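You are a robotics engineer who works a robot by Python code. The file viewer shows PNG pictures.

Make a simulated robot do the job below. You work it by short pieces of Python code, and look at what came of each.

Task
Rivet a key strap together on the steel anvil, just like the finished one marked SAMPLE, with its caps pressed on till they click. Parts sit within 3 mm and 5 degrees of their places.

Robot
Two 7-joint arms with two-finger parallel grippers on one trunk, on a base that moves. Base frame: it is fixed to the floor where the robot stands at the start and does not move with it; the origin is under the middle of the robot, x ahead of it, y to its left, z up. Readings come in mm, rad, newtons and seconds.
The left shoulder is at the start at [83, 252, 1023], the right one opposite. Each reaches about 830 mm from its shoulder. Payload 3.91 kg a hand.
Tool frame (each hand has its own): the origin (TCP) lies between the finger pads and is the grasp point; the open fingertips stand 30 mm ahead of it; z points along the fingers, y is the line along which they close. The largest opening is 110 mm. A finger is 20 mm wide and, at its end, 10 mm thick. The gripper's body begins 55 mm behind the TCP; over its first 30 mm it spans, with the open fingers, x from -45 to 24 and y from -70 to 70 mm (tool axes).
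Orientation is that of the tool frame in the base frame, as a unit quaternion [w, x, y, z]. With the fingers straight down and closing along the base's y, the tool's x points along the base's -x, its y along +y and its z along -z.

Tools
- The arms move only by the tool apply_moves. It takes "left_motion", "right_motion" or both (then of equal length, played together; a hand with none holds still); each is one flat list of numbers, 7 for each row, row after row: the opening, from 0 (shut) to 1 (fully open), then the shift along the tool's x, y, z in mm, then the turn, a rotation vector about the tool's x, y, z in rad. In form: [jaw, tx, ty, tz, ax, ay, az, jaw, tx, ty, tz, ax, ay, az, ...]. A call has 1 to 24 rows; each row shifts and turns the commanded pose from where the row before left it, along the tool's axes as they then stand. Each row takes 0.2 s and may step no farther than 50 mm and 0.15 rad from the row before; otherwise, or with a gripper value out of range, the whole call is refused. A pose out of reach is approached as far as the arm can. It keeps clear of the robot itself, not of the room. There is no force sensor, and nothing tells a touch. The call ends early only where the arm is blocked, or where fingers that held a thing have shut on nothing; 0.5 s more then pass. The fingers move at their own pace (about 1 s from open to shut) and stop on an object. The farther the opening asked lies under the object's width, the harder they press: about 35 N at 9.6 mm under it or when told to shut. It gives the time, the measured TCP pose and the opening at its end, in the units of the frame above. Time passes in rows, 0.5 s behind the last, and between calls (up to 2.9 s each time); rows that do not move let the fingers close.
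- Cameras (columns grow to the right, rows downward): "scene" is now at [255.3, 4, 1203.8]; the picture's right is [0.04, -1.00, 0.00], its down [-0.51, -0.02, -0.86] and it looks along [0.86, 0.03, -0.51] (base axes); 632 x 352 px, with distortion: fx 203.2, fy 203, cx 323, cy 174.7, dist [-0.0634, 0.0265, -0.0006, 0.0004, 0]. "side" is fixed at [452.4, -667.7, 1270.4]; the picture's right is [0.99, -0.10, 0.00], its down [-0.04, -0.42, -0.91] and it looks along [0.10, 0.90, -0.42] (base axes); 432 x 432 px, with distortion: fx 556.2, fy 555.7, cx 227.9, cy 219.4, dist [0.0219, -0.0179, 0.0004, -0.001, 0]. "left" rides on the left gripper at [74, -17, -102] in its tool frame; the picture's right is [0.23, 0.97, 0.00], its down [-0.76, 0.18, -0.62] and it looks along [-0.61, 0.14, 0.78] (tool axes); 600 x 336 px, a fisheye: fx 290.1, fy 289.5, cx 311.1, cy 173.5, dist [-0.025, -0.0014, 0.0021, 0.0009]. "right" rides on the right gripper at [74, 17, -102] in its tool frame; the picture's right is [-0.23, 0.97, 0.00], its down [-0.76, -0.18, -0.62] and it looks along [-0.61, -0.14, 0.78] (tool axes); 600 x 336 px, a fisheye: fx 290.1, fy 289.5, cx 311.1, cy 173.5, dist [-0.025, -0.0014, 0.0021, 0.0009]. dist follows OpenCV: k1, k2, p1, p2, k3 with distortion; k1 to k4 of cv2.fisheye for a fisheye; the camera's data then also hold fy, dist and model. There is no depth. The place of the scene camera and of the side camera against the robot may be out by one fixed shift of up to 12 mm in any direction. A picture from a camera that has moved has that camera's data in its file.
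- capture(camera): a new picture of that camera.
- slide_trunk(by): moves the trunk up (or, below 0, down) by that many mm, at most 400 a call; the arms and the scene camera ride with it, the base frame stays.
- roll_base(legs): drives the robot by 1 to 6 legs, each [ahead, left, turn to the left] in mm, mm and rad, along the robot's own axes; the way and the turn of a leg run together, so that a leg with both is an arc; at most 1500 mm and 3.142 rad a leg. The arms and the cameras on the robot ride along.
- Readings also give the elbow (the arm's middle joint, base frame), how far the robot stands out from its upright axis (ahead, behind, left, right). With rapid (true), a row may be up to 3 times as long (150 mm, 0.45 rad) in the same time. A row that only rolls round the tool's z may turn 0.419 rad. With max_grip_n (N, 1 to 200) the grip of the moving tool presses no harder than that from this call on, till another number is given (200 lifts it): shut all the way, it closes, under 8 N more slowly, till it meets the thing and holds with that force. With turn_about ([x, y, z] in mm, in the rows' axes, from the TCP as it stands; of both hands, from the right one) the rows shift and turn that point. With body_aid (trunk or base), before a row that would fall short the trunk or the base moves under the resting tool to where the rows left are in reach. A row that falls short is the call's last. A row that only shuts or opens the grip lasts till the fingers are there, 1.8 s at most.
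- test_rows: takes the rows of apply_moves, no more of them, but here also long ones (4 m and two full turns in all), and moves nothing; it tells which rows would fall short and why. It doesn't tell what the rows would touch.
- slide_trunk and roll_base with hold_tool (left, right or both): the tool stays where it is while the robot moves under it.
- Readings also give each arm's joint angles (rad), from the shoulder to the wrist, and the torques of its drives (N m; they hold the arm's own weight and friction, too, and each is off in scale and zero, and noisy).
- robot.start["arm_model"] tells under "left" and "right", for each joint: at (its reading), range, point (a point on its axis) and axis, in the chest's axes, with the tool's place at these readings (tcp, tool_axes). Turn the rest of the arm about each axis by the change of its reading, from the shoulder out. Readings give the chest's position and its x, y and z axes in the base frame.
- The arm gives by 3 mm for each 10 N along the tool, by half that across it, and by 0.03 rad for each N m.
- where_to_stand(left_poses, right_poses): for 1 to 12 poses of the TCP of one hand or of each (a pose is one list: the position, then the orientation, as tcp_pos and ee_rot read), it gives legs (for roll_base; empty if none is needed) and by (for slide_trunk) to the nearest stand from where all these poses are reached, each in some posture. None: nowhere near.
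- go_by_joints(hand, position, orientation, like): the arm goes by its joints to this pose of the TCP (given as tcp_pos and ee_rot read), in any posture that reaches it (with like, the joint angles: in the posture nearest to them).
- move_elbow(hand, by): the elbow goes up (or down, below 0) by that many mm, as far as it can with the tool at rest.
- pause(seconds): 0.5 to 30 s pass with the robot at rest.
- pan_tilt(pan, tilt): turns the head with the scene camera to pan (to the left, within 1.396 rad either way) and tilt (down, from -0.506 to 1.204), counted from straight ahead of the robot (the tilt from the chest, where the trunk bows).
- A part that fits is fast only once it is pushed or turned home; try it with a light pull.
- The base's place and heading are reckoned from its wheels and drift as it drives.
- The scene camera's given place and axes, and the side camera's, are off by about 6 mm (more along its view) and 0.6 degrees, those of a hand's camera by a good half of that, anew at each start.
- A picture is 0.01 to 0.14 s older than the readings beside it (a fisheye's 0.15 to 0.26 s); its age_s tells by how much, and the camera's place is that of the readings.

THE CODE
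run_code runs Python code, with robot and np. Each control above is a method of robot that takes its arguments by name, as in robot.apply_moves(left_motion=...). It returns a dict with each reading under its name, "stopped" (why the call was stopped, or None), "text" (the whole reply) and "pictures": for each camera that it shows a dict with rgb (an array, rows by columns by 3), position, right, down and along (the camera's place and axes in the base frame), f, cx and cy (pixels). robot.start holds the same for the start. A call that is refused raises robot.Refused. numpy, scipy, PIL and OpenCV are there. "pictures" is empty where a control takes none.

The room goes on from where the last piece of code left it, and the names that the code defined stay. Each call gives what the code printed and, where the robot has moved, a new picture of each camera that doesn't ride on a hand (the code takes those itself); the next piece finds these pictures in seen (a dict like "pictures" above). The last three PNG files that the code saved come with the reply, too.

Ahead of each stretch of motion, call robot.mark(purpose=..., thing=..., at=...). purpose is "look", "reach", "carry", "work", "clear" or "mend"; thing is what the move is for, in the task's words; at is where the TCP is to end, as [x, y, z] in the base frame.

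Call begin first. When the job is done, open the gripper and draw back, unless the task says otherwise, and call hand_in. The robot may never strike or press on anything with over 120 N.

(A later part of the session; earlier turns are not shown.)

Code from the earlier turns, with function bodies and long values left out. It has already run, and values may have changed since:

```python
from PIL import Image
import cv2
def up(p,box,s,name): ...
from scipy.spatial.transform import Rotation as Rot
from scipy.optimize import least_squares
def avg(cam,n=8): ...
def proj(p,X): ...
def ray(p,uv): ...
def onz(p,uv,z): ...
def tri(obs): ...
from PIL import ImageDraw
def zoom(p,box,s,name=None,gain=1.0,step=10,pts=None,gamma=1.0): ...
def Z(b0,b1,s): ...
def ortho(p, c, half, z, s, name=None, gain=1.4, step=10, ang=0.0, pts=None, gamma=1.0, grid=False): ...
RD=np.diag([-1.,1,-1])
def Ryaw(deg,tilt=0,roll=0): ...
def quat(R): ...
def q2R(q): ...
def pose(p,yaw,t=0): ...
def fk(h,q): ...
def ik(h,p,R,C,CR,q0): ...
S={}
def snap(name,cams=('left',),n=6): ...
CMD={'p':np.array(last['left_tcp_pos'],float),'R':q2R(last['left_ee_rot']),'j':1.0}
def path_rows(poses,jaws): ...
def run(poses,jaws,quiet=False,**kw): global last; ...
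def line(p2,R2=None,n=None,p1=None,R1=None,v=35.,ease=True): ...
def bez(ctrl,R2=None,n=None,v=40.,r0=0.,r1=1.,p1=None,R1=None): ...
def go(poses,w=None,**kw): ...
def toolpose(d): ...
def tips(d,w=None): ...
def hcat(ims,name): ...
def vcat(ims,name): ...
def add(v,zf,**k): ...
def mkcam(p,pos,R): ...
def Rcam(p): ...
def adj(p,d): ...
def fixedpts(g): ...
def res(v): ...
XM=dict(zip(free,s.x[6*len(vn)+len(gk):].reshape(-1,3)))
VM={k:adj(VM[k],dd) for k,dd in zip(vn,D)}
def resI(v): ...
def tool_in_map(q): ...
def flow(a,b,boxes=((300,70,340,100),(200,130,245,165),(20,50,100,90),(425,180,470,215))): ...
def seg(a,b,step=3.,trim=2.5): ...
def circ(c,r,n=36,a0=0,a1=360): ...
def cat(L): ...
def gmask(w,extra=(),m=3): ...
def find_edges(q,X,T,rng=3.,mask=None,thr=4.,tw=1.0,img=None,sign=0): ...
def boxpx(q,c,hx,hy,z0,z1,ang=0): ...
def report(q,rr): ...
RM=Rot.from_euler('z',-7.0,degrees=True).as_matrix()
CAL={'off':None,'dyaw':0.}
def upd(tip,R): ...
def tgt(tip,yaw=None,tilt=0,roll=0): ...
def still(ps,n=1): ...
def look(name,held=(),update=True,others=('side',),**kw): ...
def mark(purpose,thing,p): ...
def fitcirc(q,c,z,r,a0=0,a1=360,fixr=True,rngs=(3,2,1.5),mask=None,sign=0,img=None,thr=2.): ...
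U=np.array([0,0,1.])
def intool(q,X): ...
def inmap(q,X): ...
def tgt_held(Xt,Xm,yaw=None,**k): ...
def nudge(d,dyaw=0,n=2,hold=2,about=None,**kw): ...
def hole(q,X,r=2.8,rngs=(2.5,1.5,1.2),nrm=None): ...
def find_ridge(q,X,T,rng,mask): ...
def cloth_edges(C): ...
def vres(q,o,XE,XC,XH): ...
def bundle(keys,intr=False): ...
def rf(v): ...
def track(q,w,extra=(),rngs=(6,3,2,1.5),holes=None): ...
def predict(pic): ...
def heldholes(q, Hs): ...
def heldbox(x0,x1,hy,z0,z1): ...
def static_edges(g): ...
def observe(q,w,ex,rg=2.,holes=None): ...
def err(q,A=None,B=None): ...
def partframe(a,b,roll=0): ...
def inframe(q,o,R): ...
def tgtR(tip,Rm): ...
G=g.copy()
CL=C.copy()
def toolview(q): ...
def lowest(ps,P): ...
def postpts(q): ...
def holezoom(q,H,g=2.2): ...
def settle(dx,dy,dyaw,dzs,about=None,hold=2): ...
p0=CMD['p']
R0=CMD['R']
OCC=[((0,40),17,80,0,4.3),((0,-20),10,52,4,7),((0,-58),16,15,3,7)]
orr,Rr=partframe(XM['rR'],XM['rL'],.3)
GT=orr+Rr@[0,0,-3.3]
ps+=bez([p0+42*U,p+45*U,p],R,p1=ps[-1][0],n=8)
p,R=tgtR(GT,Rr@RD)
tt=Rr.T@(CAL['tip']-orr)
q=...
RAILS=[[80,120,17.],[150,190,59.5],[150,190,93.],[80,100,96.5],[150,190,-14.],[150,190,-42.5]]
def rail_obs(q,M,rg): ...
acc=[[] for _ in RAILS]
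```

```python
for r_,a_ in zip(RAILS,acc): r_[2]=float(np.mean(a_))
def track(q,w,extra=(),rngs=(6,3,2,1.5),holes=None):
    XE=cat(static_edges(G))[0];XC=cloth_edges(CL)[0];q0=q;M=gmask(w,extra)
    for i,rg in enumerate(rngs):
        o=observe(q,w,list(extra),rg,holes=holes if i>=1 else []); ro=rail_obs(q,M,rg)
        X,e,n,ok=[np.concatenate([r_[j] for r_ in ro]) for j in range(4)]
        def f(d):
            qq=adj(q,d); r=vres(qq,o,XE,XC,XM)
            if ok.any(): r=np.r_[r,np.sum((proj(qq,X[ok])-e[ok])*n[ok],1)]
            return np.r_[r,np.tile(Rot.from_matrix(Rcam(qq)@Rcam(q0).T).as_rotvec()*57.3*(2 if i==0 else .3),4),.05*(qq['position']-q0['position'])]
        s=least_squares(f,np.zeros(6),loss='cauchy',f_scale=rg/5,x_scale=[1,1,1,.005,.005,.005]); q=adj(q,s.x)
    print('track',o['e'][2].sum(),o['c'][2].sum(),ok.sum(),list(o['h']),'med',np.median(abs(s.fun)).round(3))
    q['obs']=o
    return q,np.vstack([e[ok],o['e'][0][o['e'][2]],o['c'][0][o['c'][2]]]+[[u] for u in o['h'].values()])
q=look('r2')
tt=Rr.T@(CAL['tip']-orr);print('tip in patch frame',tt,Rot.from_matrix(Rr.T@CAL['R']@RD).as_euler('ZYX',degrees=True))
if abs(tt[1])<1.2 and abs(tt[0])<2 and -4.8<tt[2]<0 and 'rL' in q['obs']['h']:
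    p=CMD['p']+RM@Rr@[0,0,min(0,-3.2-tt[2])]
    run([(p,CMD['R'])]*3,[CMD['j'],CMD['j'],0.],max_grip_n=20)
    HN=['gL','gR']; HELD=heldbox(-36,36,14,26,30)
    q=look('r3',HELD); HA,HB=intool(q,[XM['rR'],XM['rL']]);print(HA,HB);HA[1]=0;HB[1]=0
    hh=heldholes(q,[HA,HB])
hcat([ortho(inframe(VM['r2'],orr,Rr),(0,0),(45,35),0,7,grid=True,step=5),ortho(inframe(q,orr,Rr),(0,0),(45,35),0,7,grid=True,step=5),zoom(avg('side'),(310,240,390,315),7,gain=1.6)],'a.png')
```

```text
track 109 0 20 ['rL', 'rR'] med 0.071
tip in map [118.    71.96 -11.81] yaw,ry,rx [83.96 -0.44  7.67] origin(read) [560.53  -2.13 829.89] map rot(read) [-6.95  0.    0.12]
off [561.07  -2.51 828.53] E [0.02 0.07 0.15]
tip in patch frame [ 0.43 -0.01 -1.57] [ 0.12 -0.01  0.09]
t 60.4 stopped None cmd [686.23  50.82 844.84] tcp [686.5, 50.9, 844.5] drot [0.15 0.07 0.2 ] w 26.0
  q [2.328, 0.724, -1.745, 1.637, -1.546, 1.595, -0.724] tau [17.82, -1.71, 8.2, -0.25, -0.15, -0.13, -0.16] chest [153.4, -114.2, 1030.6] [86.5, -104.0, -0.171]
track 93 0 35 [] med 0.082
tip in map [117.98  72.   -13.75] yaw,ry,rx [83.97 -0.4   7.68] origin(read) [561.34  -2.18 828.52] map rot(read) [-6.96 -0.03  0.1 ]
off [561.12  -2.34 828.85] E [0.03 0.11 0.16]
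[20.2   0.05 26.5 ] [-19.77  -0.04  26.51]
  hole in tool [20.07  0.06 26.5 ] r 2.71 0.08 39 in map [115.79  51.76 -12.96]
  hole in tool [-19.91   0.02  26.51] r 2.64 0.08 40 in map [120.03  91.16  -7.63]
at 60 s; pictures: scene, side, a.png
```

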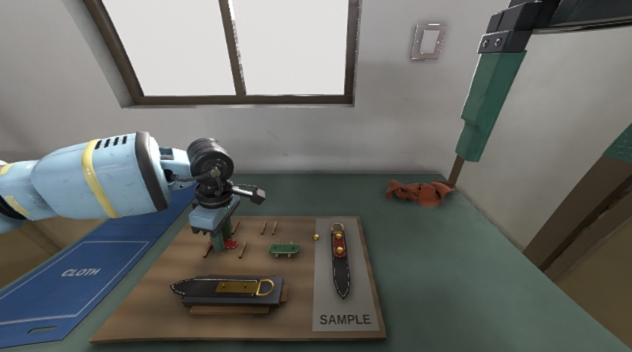

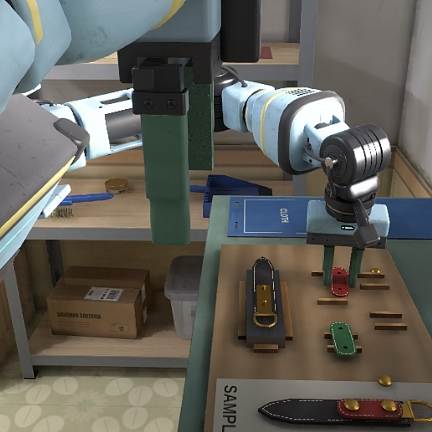

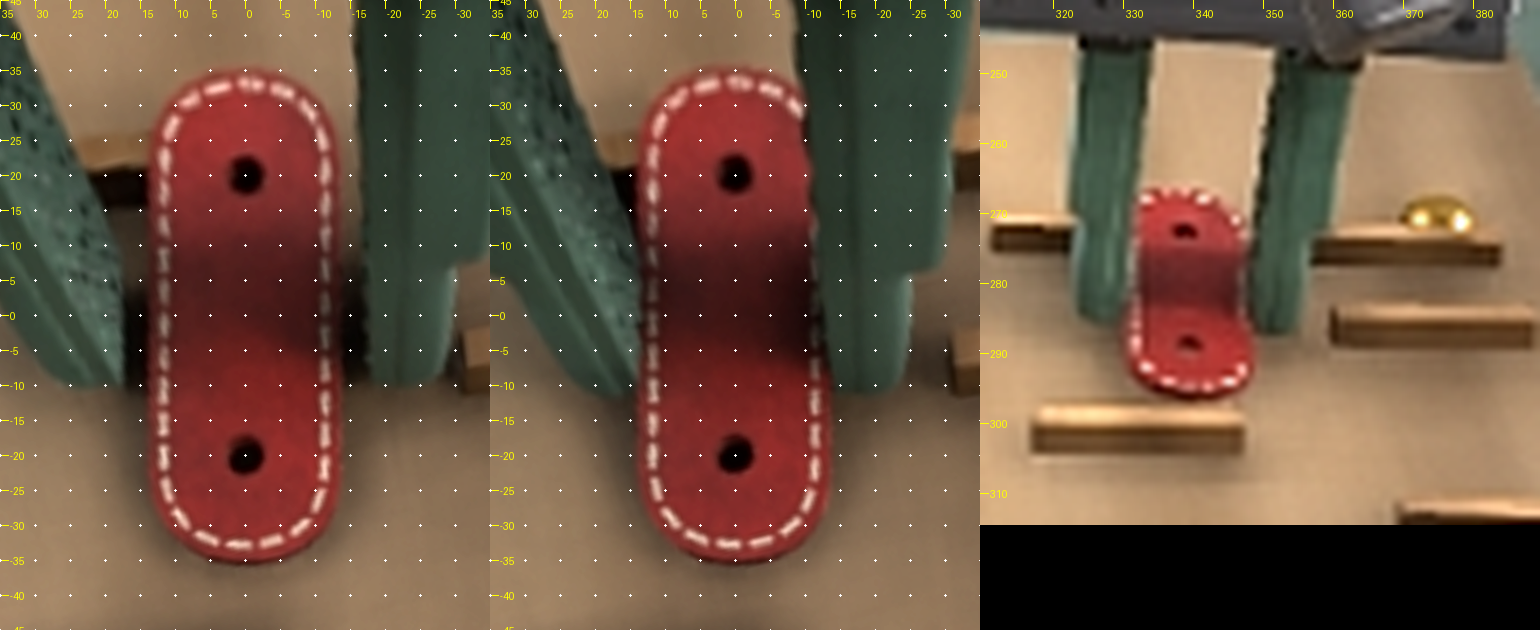

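```python
HA,HB=hh;TH=3.0
CAL['off']=np.array([560.8,-2.1,828.2]);CAL['dyaw']=.05;CAL['E']=Rot.from_rotvec(np.radians([-.05,-.08,.05])).as_matrix()
p,R=tgt_held((HA+HB)/2+[0,0,TH],(0.1,-.4,17.5),89.95)
mark('carry','red patch onto the posts',p-11*U)
p0=CMD['p']
ps=line(p0+12*U,n=2,ease=False)
ps+=bez([p0+60*U,p+35*U,p+5*U],R,p1=ps[-1][0],r0=.03,r1=.8,n=8)
ps+=line(p,R,n=2,p1=ps[-1][0],R1=R)
ps=still(ps,2)
print(len(ps),lowest(ps,(35,0,30)))
go(ps)
q=look('r4',HELD); heldholes(q,[HA,HB]); m,yaw=err(q)
zoom(q,(0,0,600,336),2.6,'b.png',step=20,gain=1.3,pts=S['r4']['e'])
hcat([holezoom(q,HA),holezoom(q,HB),zoom(S['r4']['side'],(235,260,295,335),7,gain=2)],'a.png')
```

```text
14 [[115, 37, -12], [115, 37, -6], [112, 35, 7], [101, 28, 21], [83, 16, 31], [62, 3, 37], [41, -11, 40], [22, -23, 39], [6, -32, 32], [0, -35, 22], [0, -35, 20], [0, -35, 17], [0, -35, 17], [0, -35, 17]]
t 63.3 stopped None cmd [560.9   -2.43 875.2 ] tcp [561.3, -2.1, 876.4] drot [-0.08  0.09 -0.03] w 26.0
  q [2.351, 0.787, -1.649, 2.075, -1.435, 1.552, -0.241] tau [15.93, -2.52, 8.55, -0.38, -0.02, -0.22, -0.16] chest [152.2, -114.2, 1035.0] [86.5, -104.0, -0.171]
track 135 0 52 [] med 0.063
tip in map [ 0.38 -0.83 16.37] yaw,ry,rx [89.83  0.12 -0.17] origin(read) [560.98  -1.27 830.03] map rot(read) [-6.96 -0.06  0.08]
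off [560.63  -1.56 828.84] E [-0.17  0.12 -0.07]
  hole in tool [20.21 -0.12 26.5 ] r 2.57 0.14 40 in map [  0.44 -21.03  19.93]
  hole in tool [-19.9   -0.05  26.51] r 2.68 0.07 38 in map [ 0.49 19.08 19.8 ]
holes [  0.27 -20.89  19.93] [ 0.42 19.09 19.8 ] mid [ 0.34 -0.9  19.86] yaw err -0.22 underside 16.86
at 63 s; pictures: scene, side, b.png, a.png
```

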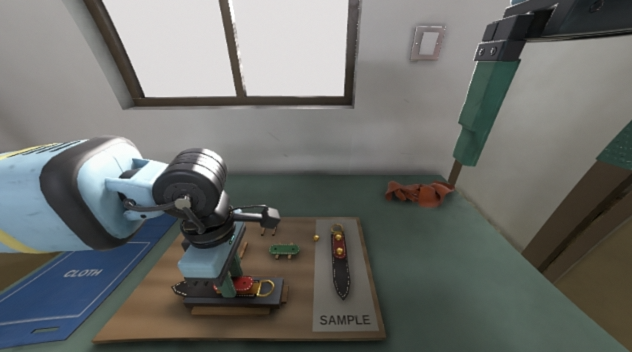

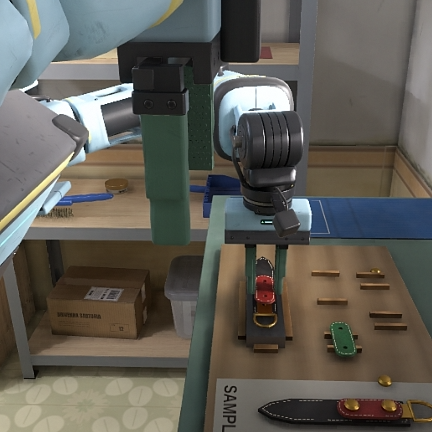

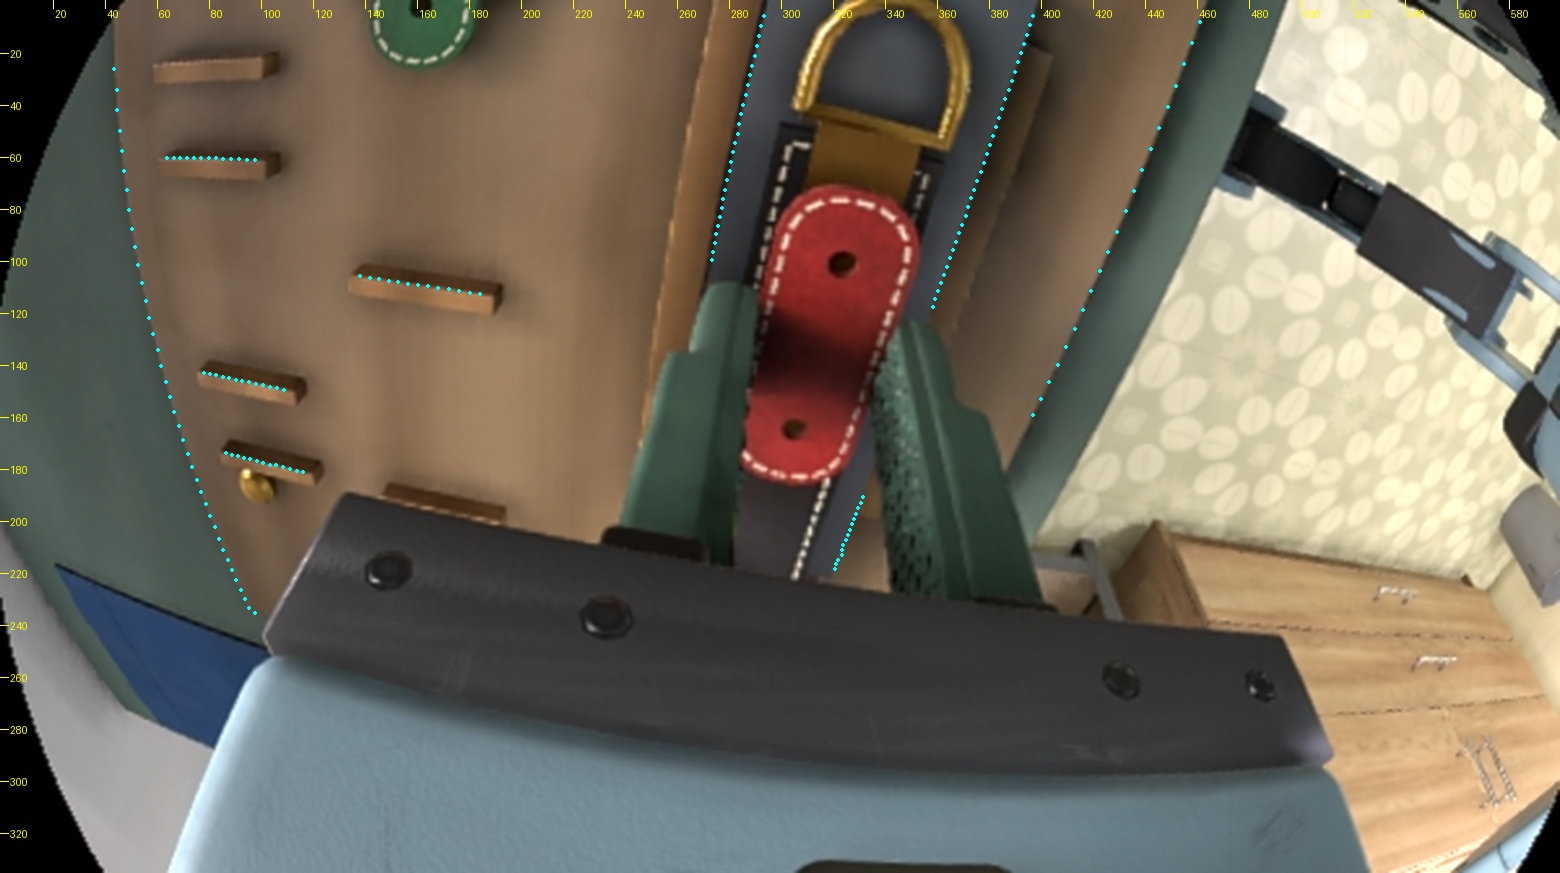

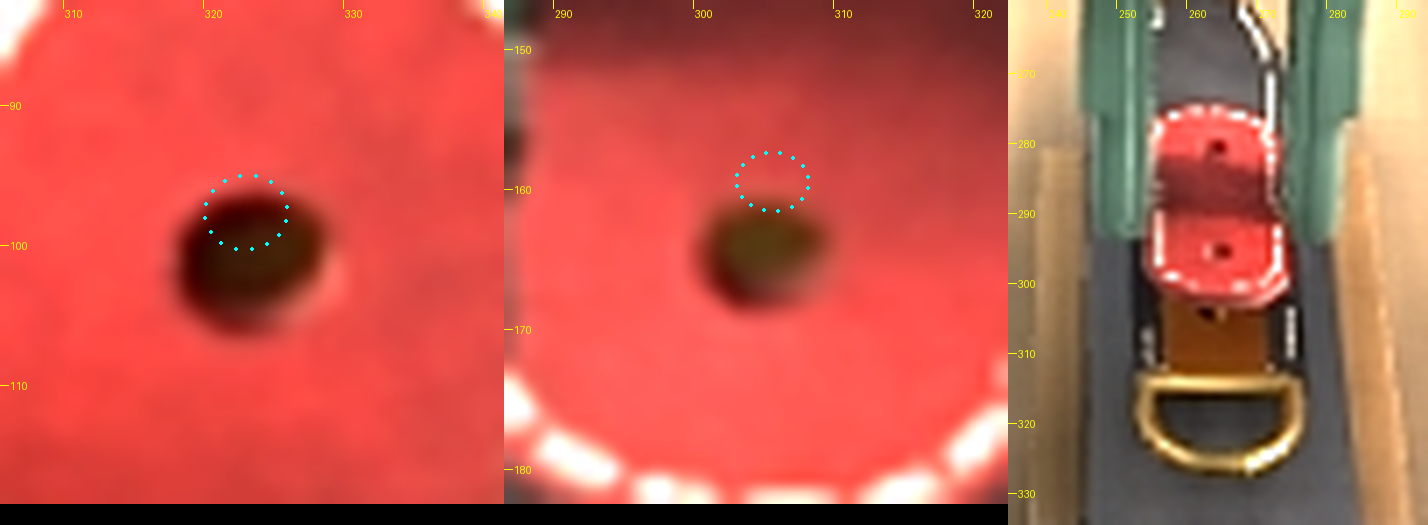

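```python
settle(-.1,.35,.15,[-1.8,-3.6,-5.2])
q=look('r5',HELD); m,yaw=err(q)
hcat([holezoom(q,HA),holezoom(q,HB),zoom(S['r5']['side'],(235,260,295,335),7,gain=2)],'a.png')
```

```text
t 64.4 stopped None cmd [560.84  -2.07 870.  ] tcp [562.9, -3.3, 871.5] drot [-0.08  0.09 -0.18] w 26.0
  q [2.342, 0.787, -1.653, 2.077, -1.445, 1.545, -0.241] tau [15.08, -2.09, 8.66, -0.59, -0.03, -0.19, -0.07] chest [152.2, -114.2, 1035.0] [86.5, -104.0, -0.171]
track 131 0 52 [] med 0.065
tip in map [ 0.59 -1.04 11.6 ] yaw,ry,rx [89.79  0.11 -0.15] origin(read) [562.39  -2.24 829.9 ] map rot(read) [-6.92 -0.04  0.06]
off [560.38  -0.97 828.41] E [-0.15  0.11 -0.26]
holes [  0.47 -21.1   15.15] [ 0.65 18.88 15.04] mid [ 0.56 -1.11 15.09] yaw err -0.26 underside 12.09
at 64 s; pictures: scene, side, a.png
```

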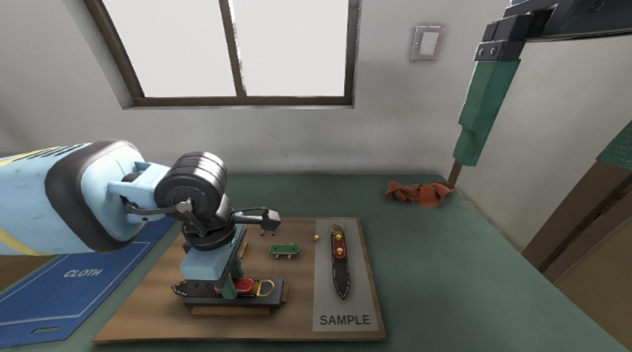

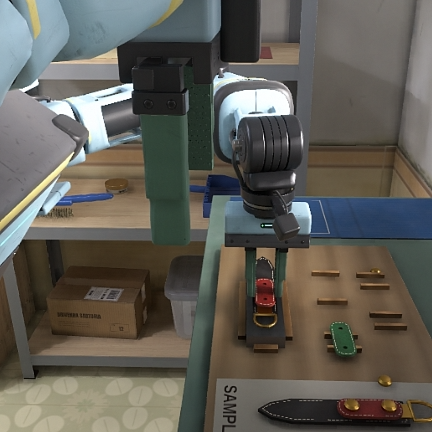

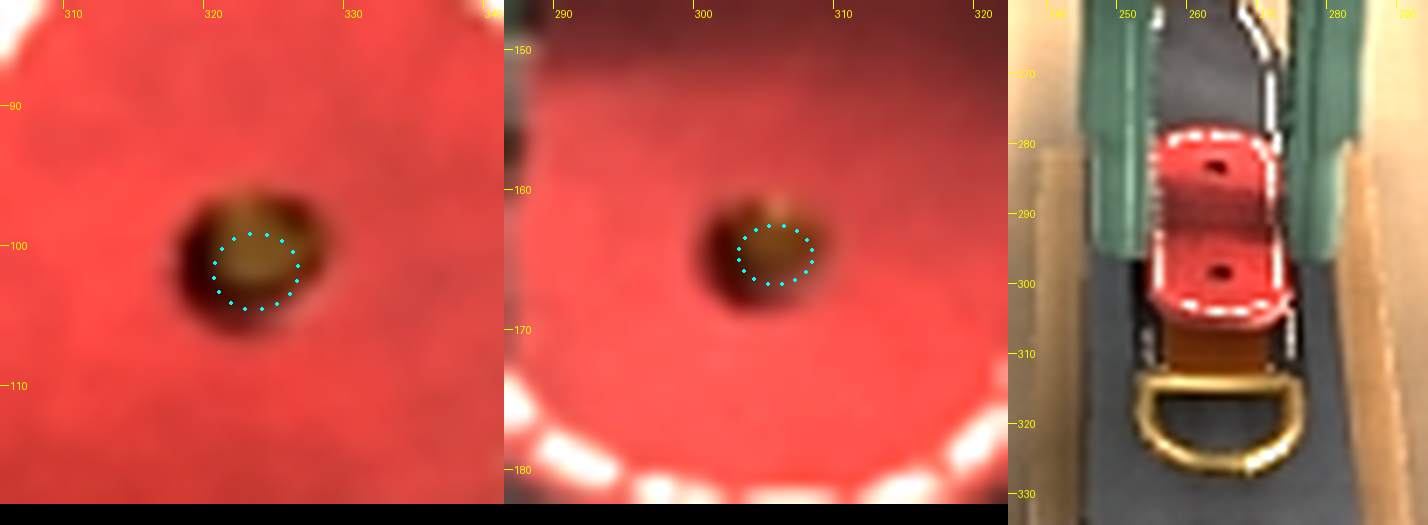

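```python
settle(-.55,.1,.1,[-1.5,-3.6,-5.6])
q=look('r6',HELD); m,yaw=err(q)
hcat([holezoom(q,HA),holezoom(q,HB),zoom(S['r6']['side'],(235,260,295,335),7,gain=2)],'a.png')
def persp(q,X,half=14,s=14,gain=1.6,pts=None):
    # view of point X with the world's z up, 1 mm = s px at X
    X=np.array(X,float); a=X-q['position']; dist=np.linalg.norm(a); a/=dist; r=np.cross(a,U); r/=np.linalg.norm(r); dn=np.cross(a,r)
    t=(np.arange(2*half*s)+.5)/s-half; A,B=np.meshgrid(t,t)
    uv=proj(q,(X+A[...,None]*r+B[...,None]*dn).reshape(-1,3)).reshape(len(t),len(t),2).astype(np.float32)
    im=Image.fromarray(np.clip(cv2.remap(q['rgb'],uv[...,0],uv[...,1],cv2.INTER_CUBIC)*gain,0,255).astype(np.uint8)); d=ImageDraw.Draw(im)
    d.text((3,3),'el %.0f d %.0f'%(np.degrees(np.arcsin(-a[2])),dist),fill=(255,255,0))
    if pts is not None:
        for P_ in pts:
            v=np.array(P_)-q['position']; v=v*dist/(v@a); x=(v@r+half)*s;y=(v@dn+half)*s; d.ellipse([x-1,y-1,x+1,y+1],fill=(0,255,255))
    return im
cR=(138.7,-146.3,-15);cL=(181,110.8,-15)
vcat([hcat([persp(VM[k],cR) for k in('side0','y1','y2','p2b')],None),hcat([persp(VM[k],cL) for k in('left1','r1','r3','k8')],None),hcat([persp(VM[k],(89.9,-200.3,-3)) for k in('side0','y1','y2','p1f')],None)],'b.png')
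```

```text
t 65.5 stopped None cmd [560.31  -1.91 864.4 ] tcp [560.4, -1.8, 864.1] drot [-0.15  0.17  0.04] w 26.0
  q [2.332, 0.791, -1.66, 2.084, -1.459, 1.538, -0.23] tau [15.02, -1.39, 8.4, -0.27, 0.0, -0.23, -0.05] chest [152.2, -114.1, 1035.0] [86.5, -104.0, -0.171]
track 126 0 52 [] med 0.064
tip in map [-0.25 -0.4   5.64] yaw,ry,rx [90.3   0.1  -0.18] origin(read) [560.61  -1.51 828.46] map rot(read) [-7.1   0.05  0.01]
off [560.61  -1.54 828.76] E [-0.18  0.1   0.15]
holes [ -0.2  -20.46   9.21] [-0.37 19.52  9.07] mid [-0.29 -0.47  9.14] yaw err 0.24 underside 6.14
at 66 s; pictures: scene, side, a.png, b.png
```

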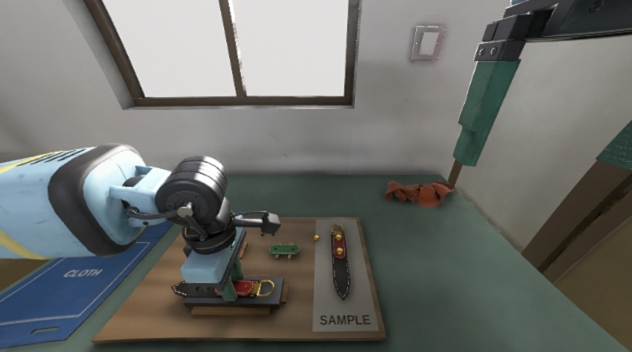

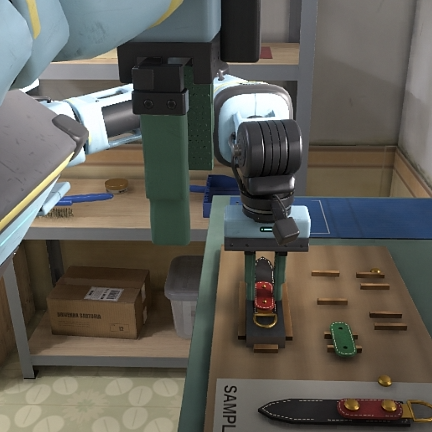

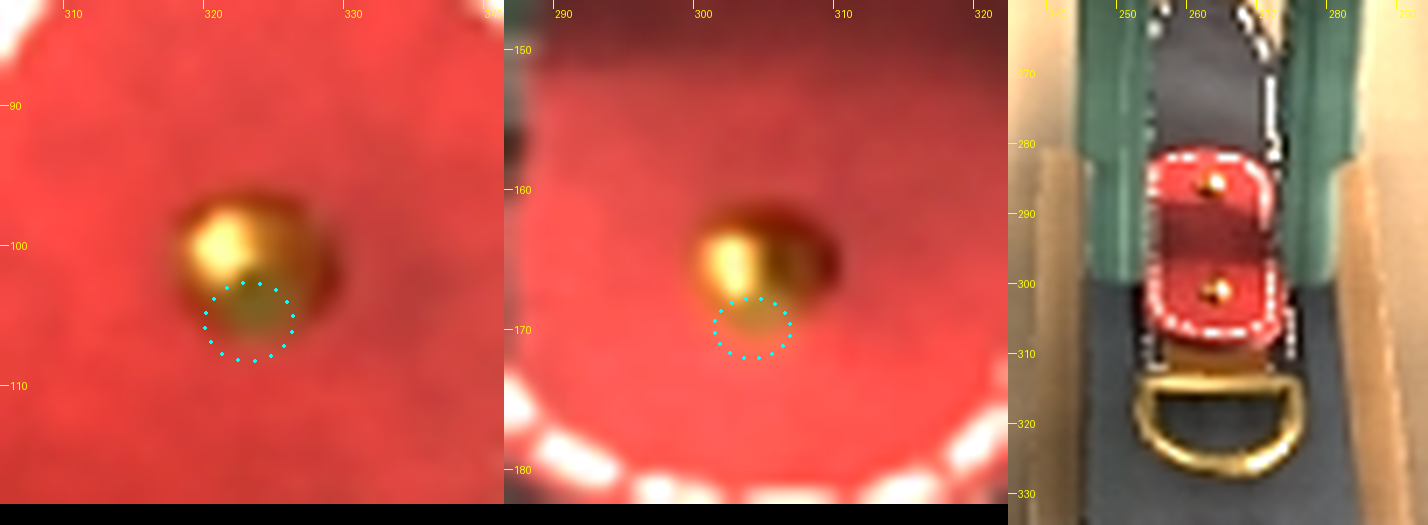

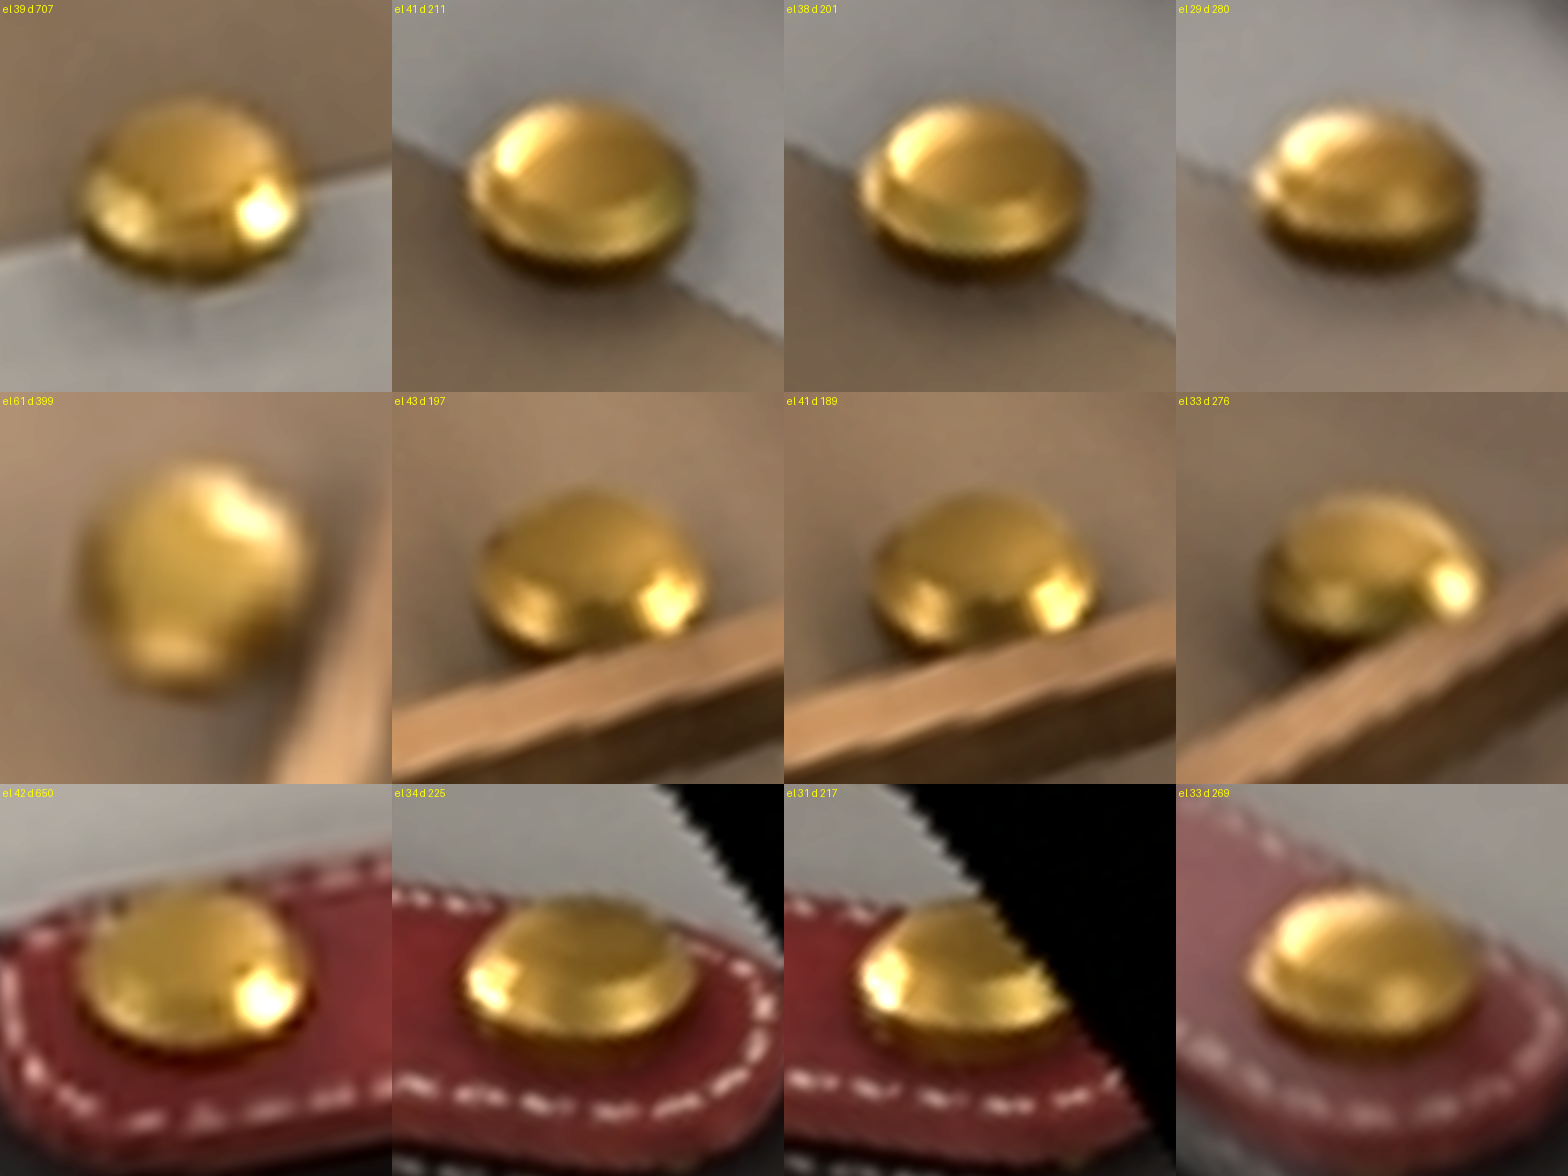

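```python
p0=CMD['p'];R0=CMD['R']
mark('clear','red patch',p0)
go([(p0,R0)],37,quiet=True)
OCC.append(((0,0),13.5,35,6,9.5))
q=look('r7')
CAL['off']=np.array([561.3,-2.3,828.6]);CAL['dyaw']=0
p,R=tgt((181,115.3,-3),90)
mark('reach','first cap',p-14*U)
ps=line(p0+14*U,n=2,ease=False)
ps+=bez([p0+40*U,p+50*U,p],R,p1=ps[-1][0],n=9)
ps=still(ps,2)
run(ps,[37/110]*4+[27/110]*(len(ps)-4))
q=look('c1',others=('side','scene'))
hcat([ortho(q,(181,111),22,-15,14,grid=True,step=2),zoom(S['c1']['side'],(235,245,400,365),6,gain=1.6)],'a.png')
zoom(q,(0,0,600,336),2.6,'b.png',step=20,gain=1.3,pts=S['c1']['e'])
hcat([zoom(VM[k],(270,25,380,220),5,gain=1.6) for k in('r6','r7')],'c.png')
```

```text
t 66.1 stopped None cmd [560.31  -1.91 864.4 ] tcp [560.4, -1.8, 864.1] drot [-0.15  0.17  0.04] w 37.0
track 134 0 52 [] med 0.081
tip in map [-0.33 -0.17  5.58] yaw,ry,rx [90.28  0.08 -0.19] origin(read) [560.66  -1.75 828.52] map rot(read) [-7.09  0.07  0.03]
off [560.66  -1.77 828.82] E [-0.19  0.08  0.13]
t 68.9 stopped None cmd [755.    90.08 855.6 ] tcp [755.7, 90.1, 856.2] drot [-0.08  0.09 -0.13] w 26.8
  q [2.283, 0.719, -1.686, 1.302, -1.478, 1.55, -0.948] tau [19.54, -2.62, 8.06, 0.22, -0.22, -0.4, -0.1] chest [151.4, -114.4, 1033.9] [86.5, -104.0, -0.171]
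track 49 0 19 [] med 0.083
tip in map [180.06 113.16   2.01] yaw,ry,rx [89.36 -1.91  0.04] origin(read) [563.15  -0.31 824.19] map rot(read) [-6.49  1.99  0.1 ]
off [562.5   -0.29 823.59] E [ 0.05 -1.91 -0.64]
at 69 s; pictures: scene, side, a.png, b.png, c.png
```

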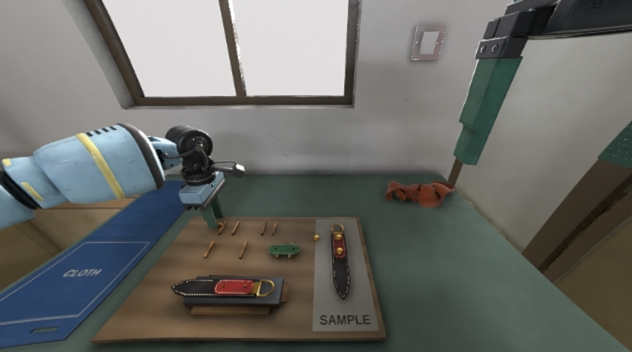

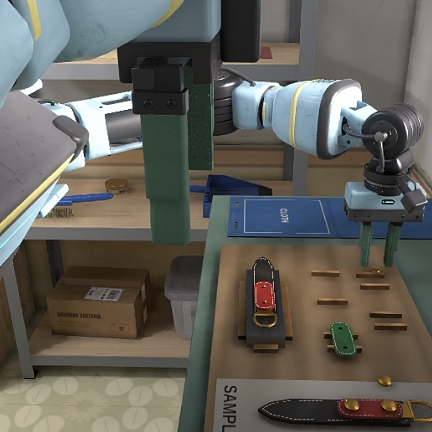

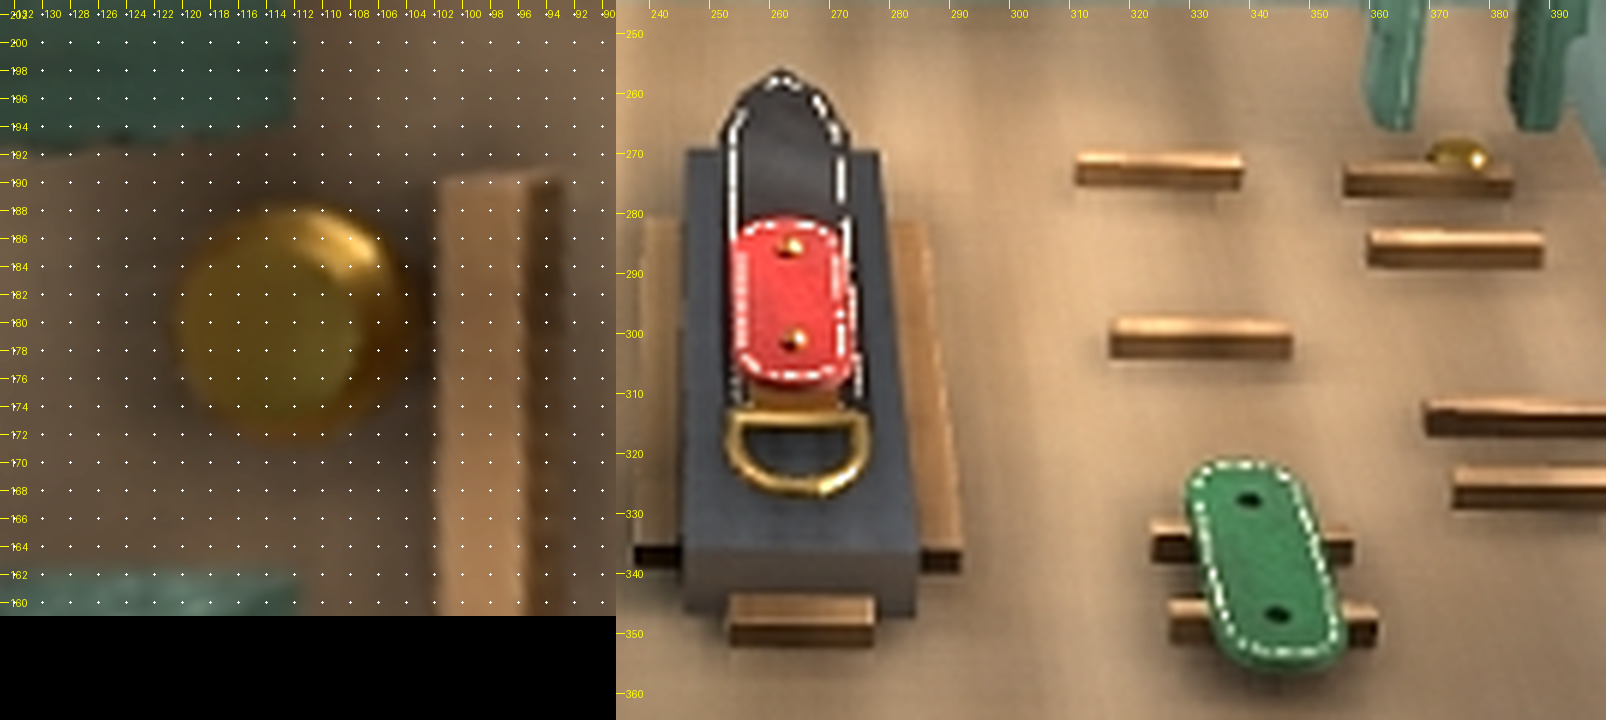

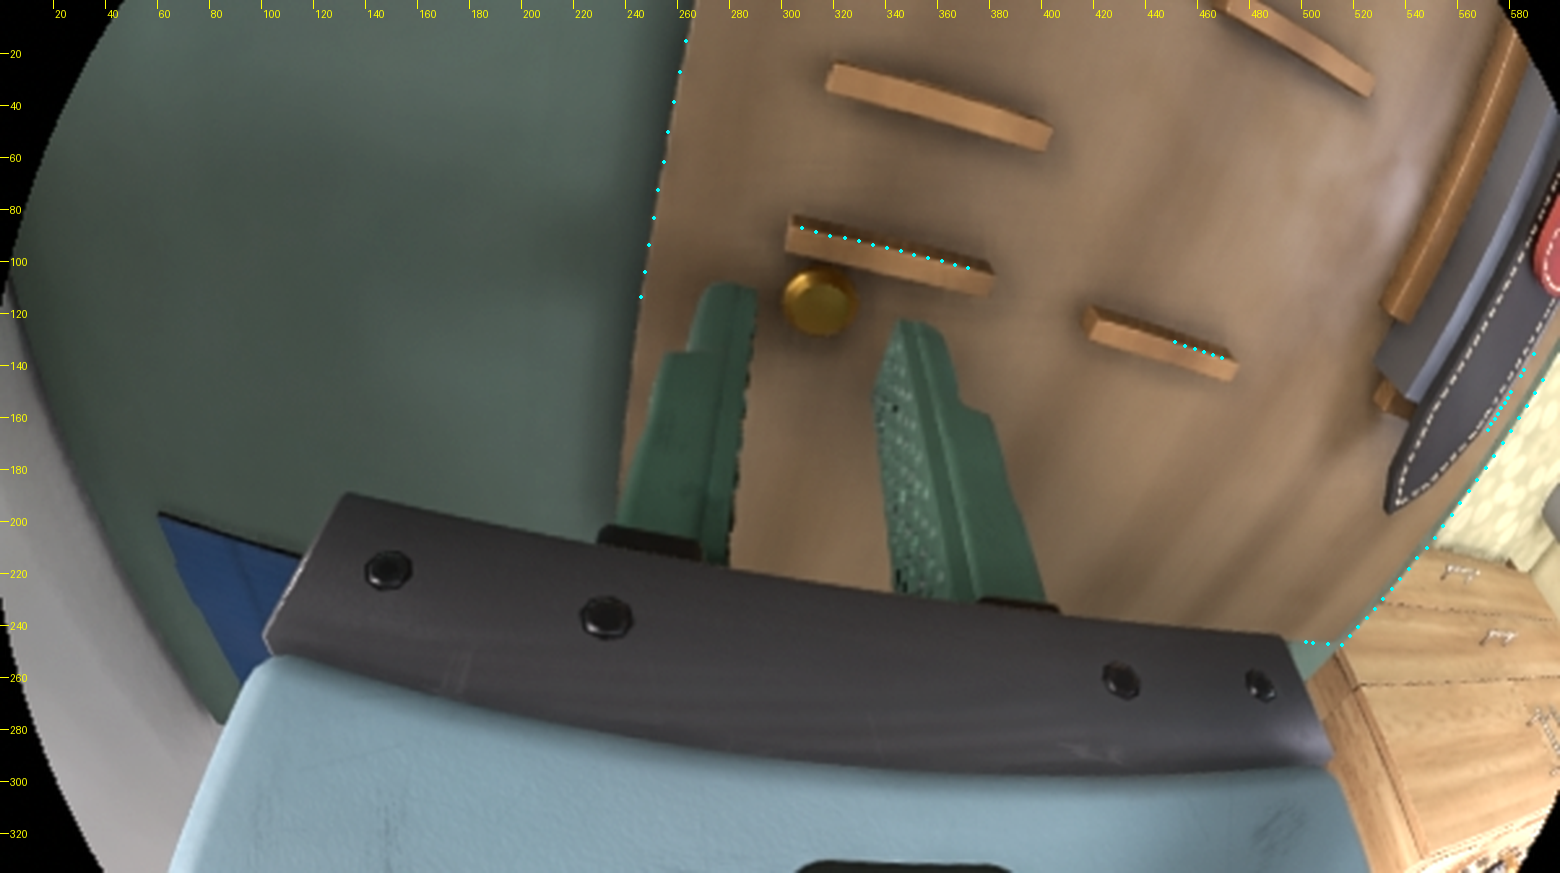

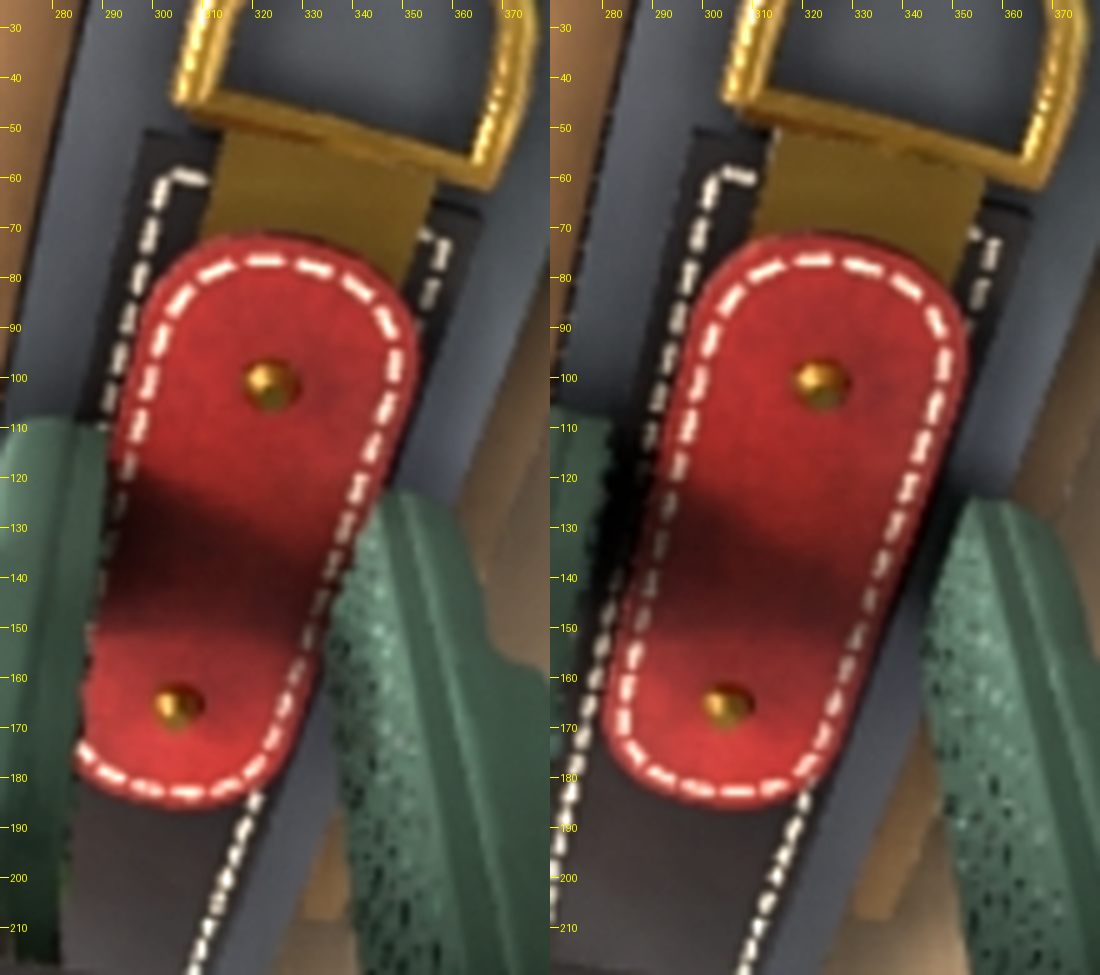

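```python
RX={80:(78.1,122.1),150:(147.9,191.9)}
def rail_obs(q,M,rg):
    out=[];c=q['position']
    for x0,_,y in RAILS:
        a,b=RX[x0]; y1=y+6
        for P1,P2,slope in (((a,y),(b,y),(y-c[1])),((b,y),(b,y1),c[0]-b),((b,y1),(a,y1),c[1]-y1),((a,y1),(a,y),a-c[0])):
            short=P1[0]==P2[0]
            X,T=seg(P1+(-10,),P2+(-10,),.5 if short else 3,2); e,n,ok=find_edges(q,X,T,min(rg,3),M,thr=6,sign=1)
            if -.03<slope/(c[2]+10)<.25: ok[:]=False
            out.append((X,e,n,ok))
    return out
_obs2=observe
def observe(q,w,ex,rg=2.,holes=None):
    o=_obs2(q,w,ex,rg,holes)
    if q['position'][0]>70:
        o['e'][2][120:200]=False
        o2=_obs2(q,w,ex[len(OCC):],rg,[])
        for j in range(3): o['e'][j][20:100]=o2['e'][j][20:100]
    return o
def track(q,w,extra=(),rngs=(5,3,2,1.5),holes=None):
    XE=cat(static_edges(G))[0];XC=cloth_edges(CL)[0];q0=q;M=gmask(w,extra)
    for i,rg in enumerate(rngs):
        o=observe(q,w,list(extra),rg,holes=holes if i>=1 else []); ro=rail_obs(q,M,rg)
        X,e,n,ok=[np.concatenate([r_[j] for r_ in ro]) for j in range(4)]
        def f(d):
            qq=adj(q,d); r=vres(qq,o,XE,XC,XM)
            if ok.any(): r=np.r_[r,np.sum((proj(qq,X[ok])-e[ok])*n[ok],1)]
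            return np.r_[r,np.tile(Rot.from_matrix(Rcam(qq)@Rcam(q0).T).as_rotvec()*57.3*[1,1,.5],10),.05*(qq['position']-q0['position'])]
        s=least_squares(f,np.zeros(6),loss='cauchy',f_scale=rg/5,x_scale=[1,1,1,.005,.005,.005]); q=adj(q,s.x)
    print('track',o['e'][2].sum(),o['c'][2].sum(),ok.sum(),list(o['h']),'med',np.median(abs(s.fun)).round(3))
    q['obs']=o
    return q,np.vstack([e[ok],o['e'][0][o['e'][2]],o['c'][0][o['c'][2]]]+[[u] for u in o['h'].values()])
for k in ('y2','r3','r7','y7'):
    print(k); report(VM[k],S[k]['r']); qq,_=track(VM[k],S[k]['r']['left_gripper_width'],S[k]['ex'],rngs=(2,1.5)); report(qq,S[k]['r'])
q=look('c1')
hcat([ortho(q,(181,111),22,-15,14,grid=True,step=2),zoom(q,(230,0,600,260),2.6,gain=1.3,pts=S['c1']['e'])],'a.png')
```

```text
y2
tip in map [136.46  -9.97 -12.71] yaw,ry,rx [-5.6  -7.43 -0.82] origin(read) [560.75  -1.78 829.17] map rot(read) [-6.88 -0.15 -0.03]
track 111 0 122 ['gL', 'gR'] med 0.11
tip in map [136.28  -9.91 -12.69] yaw,ry,rx [-5.52 -7.42 -0.81] origin(read) [560.91  -1.86 829.16] map rot(read) [-6.96 -0.16 -0.03]
r3
tip in map [117.98  72.   -13.75] yaw,ry,rx [83.97 -0.4   7.68] origin(read) [561.34  -2.18 828.52] map rot(read) [-6.96 -0.03  0.1 ]
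track 107 0 87 [] med 0.075
tip in map [117.92  72.07 -13.69] yaw,ry,rx [83.99 -0.41  7.69] origin(read) [561.39  -2.25 828.47] map rot(read) [-6.98 -0.02  0.09]
r7
tip in map [-0.33 -0.17  5.58] yaw,ry,rx [90.28  0.08 -0.19] origin(read) [560.66  -1.75 828.52] map rot(read) [-7.09  0.07  0.03]
track 135 0 161 [] med 0.116
tip in map [-0.36 -0.01  5.49] yaw,ry,rx [90.29  0.07 -0.23] origin(read) [560.67  -1.91 828.61] map rot(read) [-7.1   0.07  0.07]
y7
tip in map [ -0.17 -19.13   5.11] yaw,ry,rx [90.16 -0.06 -0.05] origin(read) [561.51  -2.85 828.69] map rot(read) [-6.81  0.04  0.22]
track 139 0 167 ['gL'] med 0.101
tip in map [ -0.19 -19.11   5.06] yaw,ry,rx [90.18 -0.07 -0.09] origin(read) [561.53  -2.87 828.74] map rot(read) [-6.83  0.05  0.26]
track 77 0 98 [] med 0.318
tip in map [181.07 115.54  -3.37] yaw,ry,rx [90.12 -0.44 -0.92] origin(read) [561.85  -2.55 829.57] map rot(read) [-7.26  0.4   0.89]
off [561.2   -2.53 828.97] E [-0.92 -0.44  0.12]
at 69 s; pictures: a.png
```

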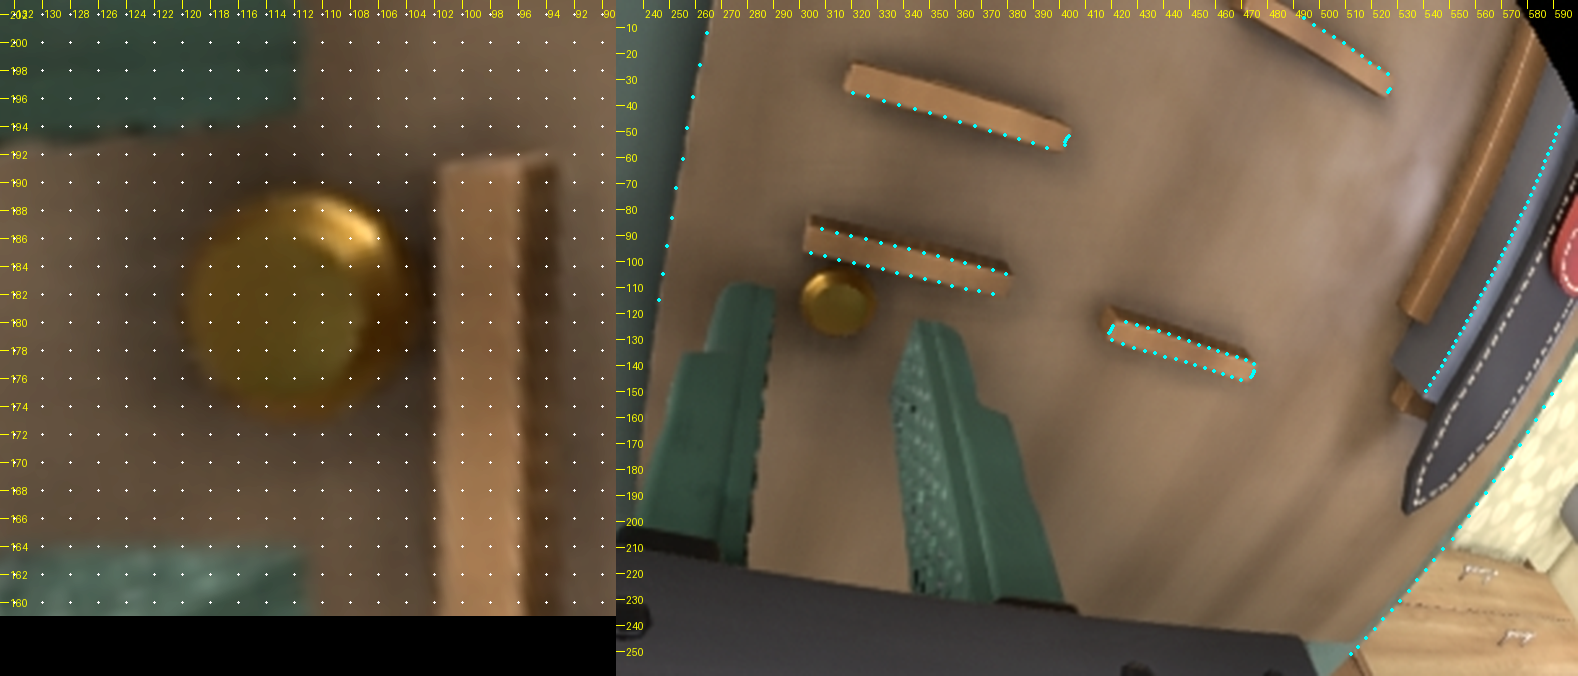

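```python
_obs3=observe
def observe(q,w,ex,rg=2.,holes=None):
    o=_obs3(q,w,ex,rg,holes)
    if q['position'][0]>160: o['e'][2][-80:]=False
    return o
q=look('c1')
XE=cat(static_edges(G))[0]
hcat([ortho(q,(181,111),22,-15,14,grid=True,step=2),zoom(q,(460,110,600,260),5,gain=1.3,pts=proj(q,XE))],'a.png')
p_,R_=tool_in_map(q); T=np.array([p_+R_@np.array([x,s*(13.4+t),30]) for x in(-10,10) for s in(-1,1) for t in (0.7,10)])
zoom(S['c1']['side'],(345,240,405,290),12,'b.png',gain=1.5,pts=proj(VM['side0'],T))
```

```text
track 55 0 99 [] med 0.158
tip in map [181.14 115.44  -3.16] yaw,ry,rx [90.18  0.   -0.13] origin(read) [561.8   -2.44 829.36] map rot(read) [-7.32  0.07  0.06]
off [561.14  -2.42 828.76] E [-0.13  0.    0.18]
at 69 s; pictures: a.png, b.png
```

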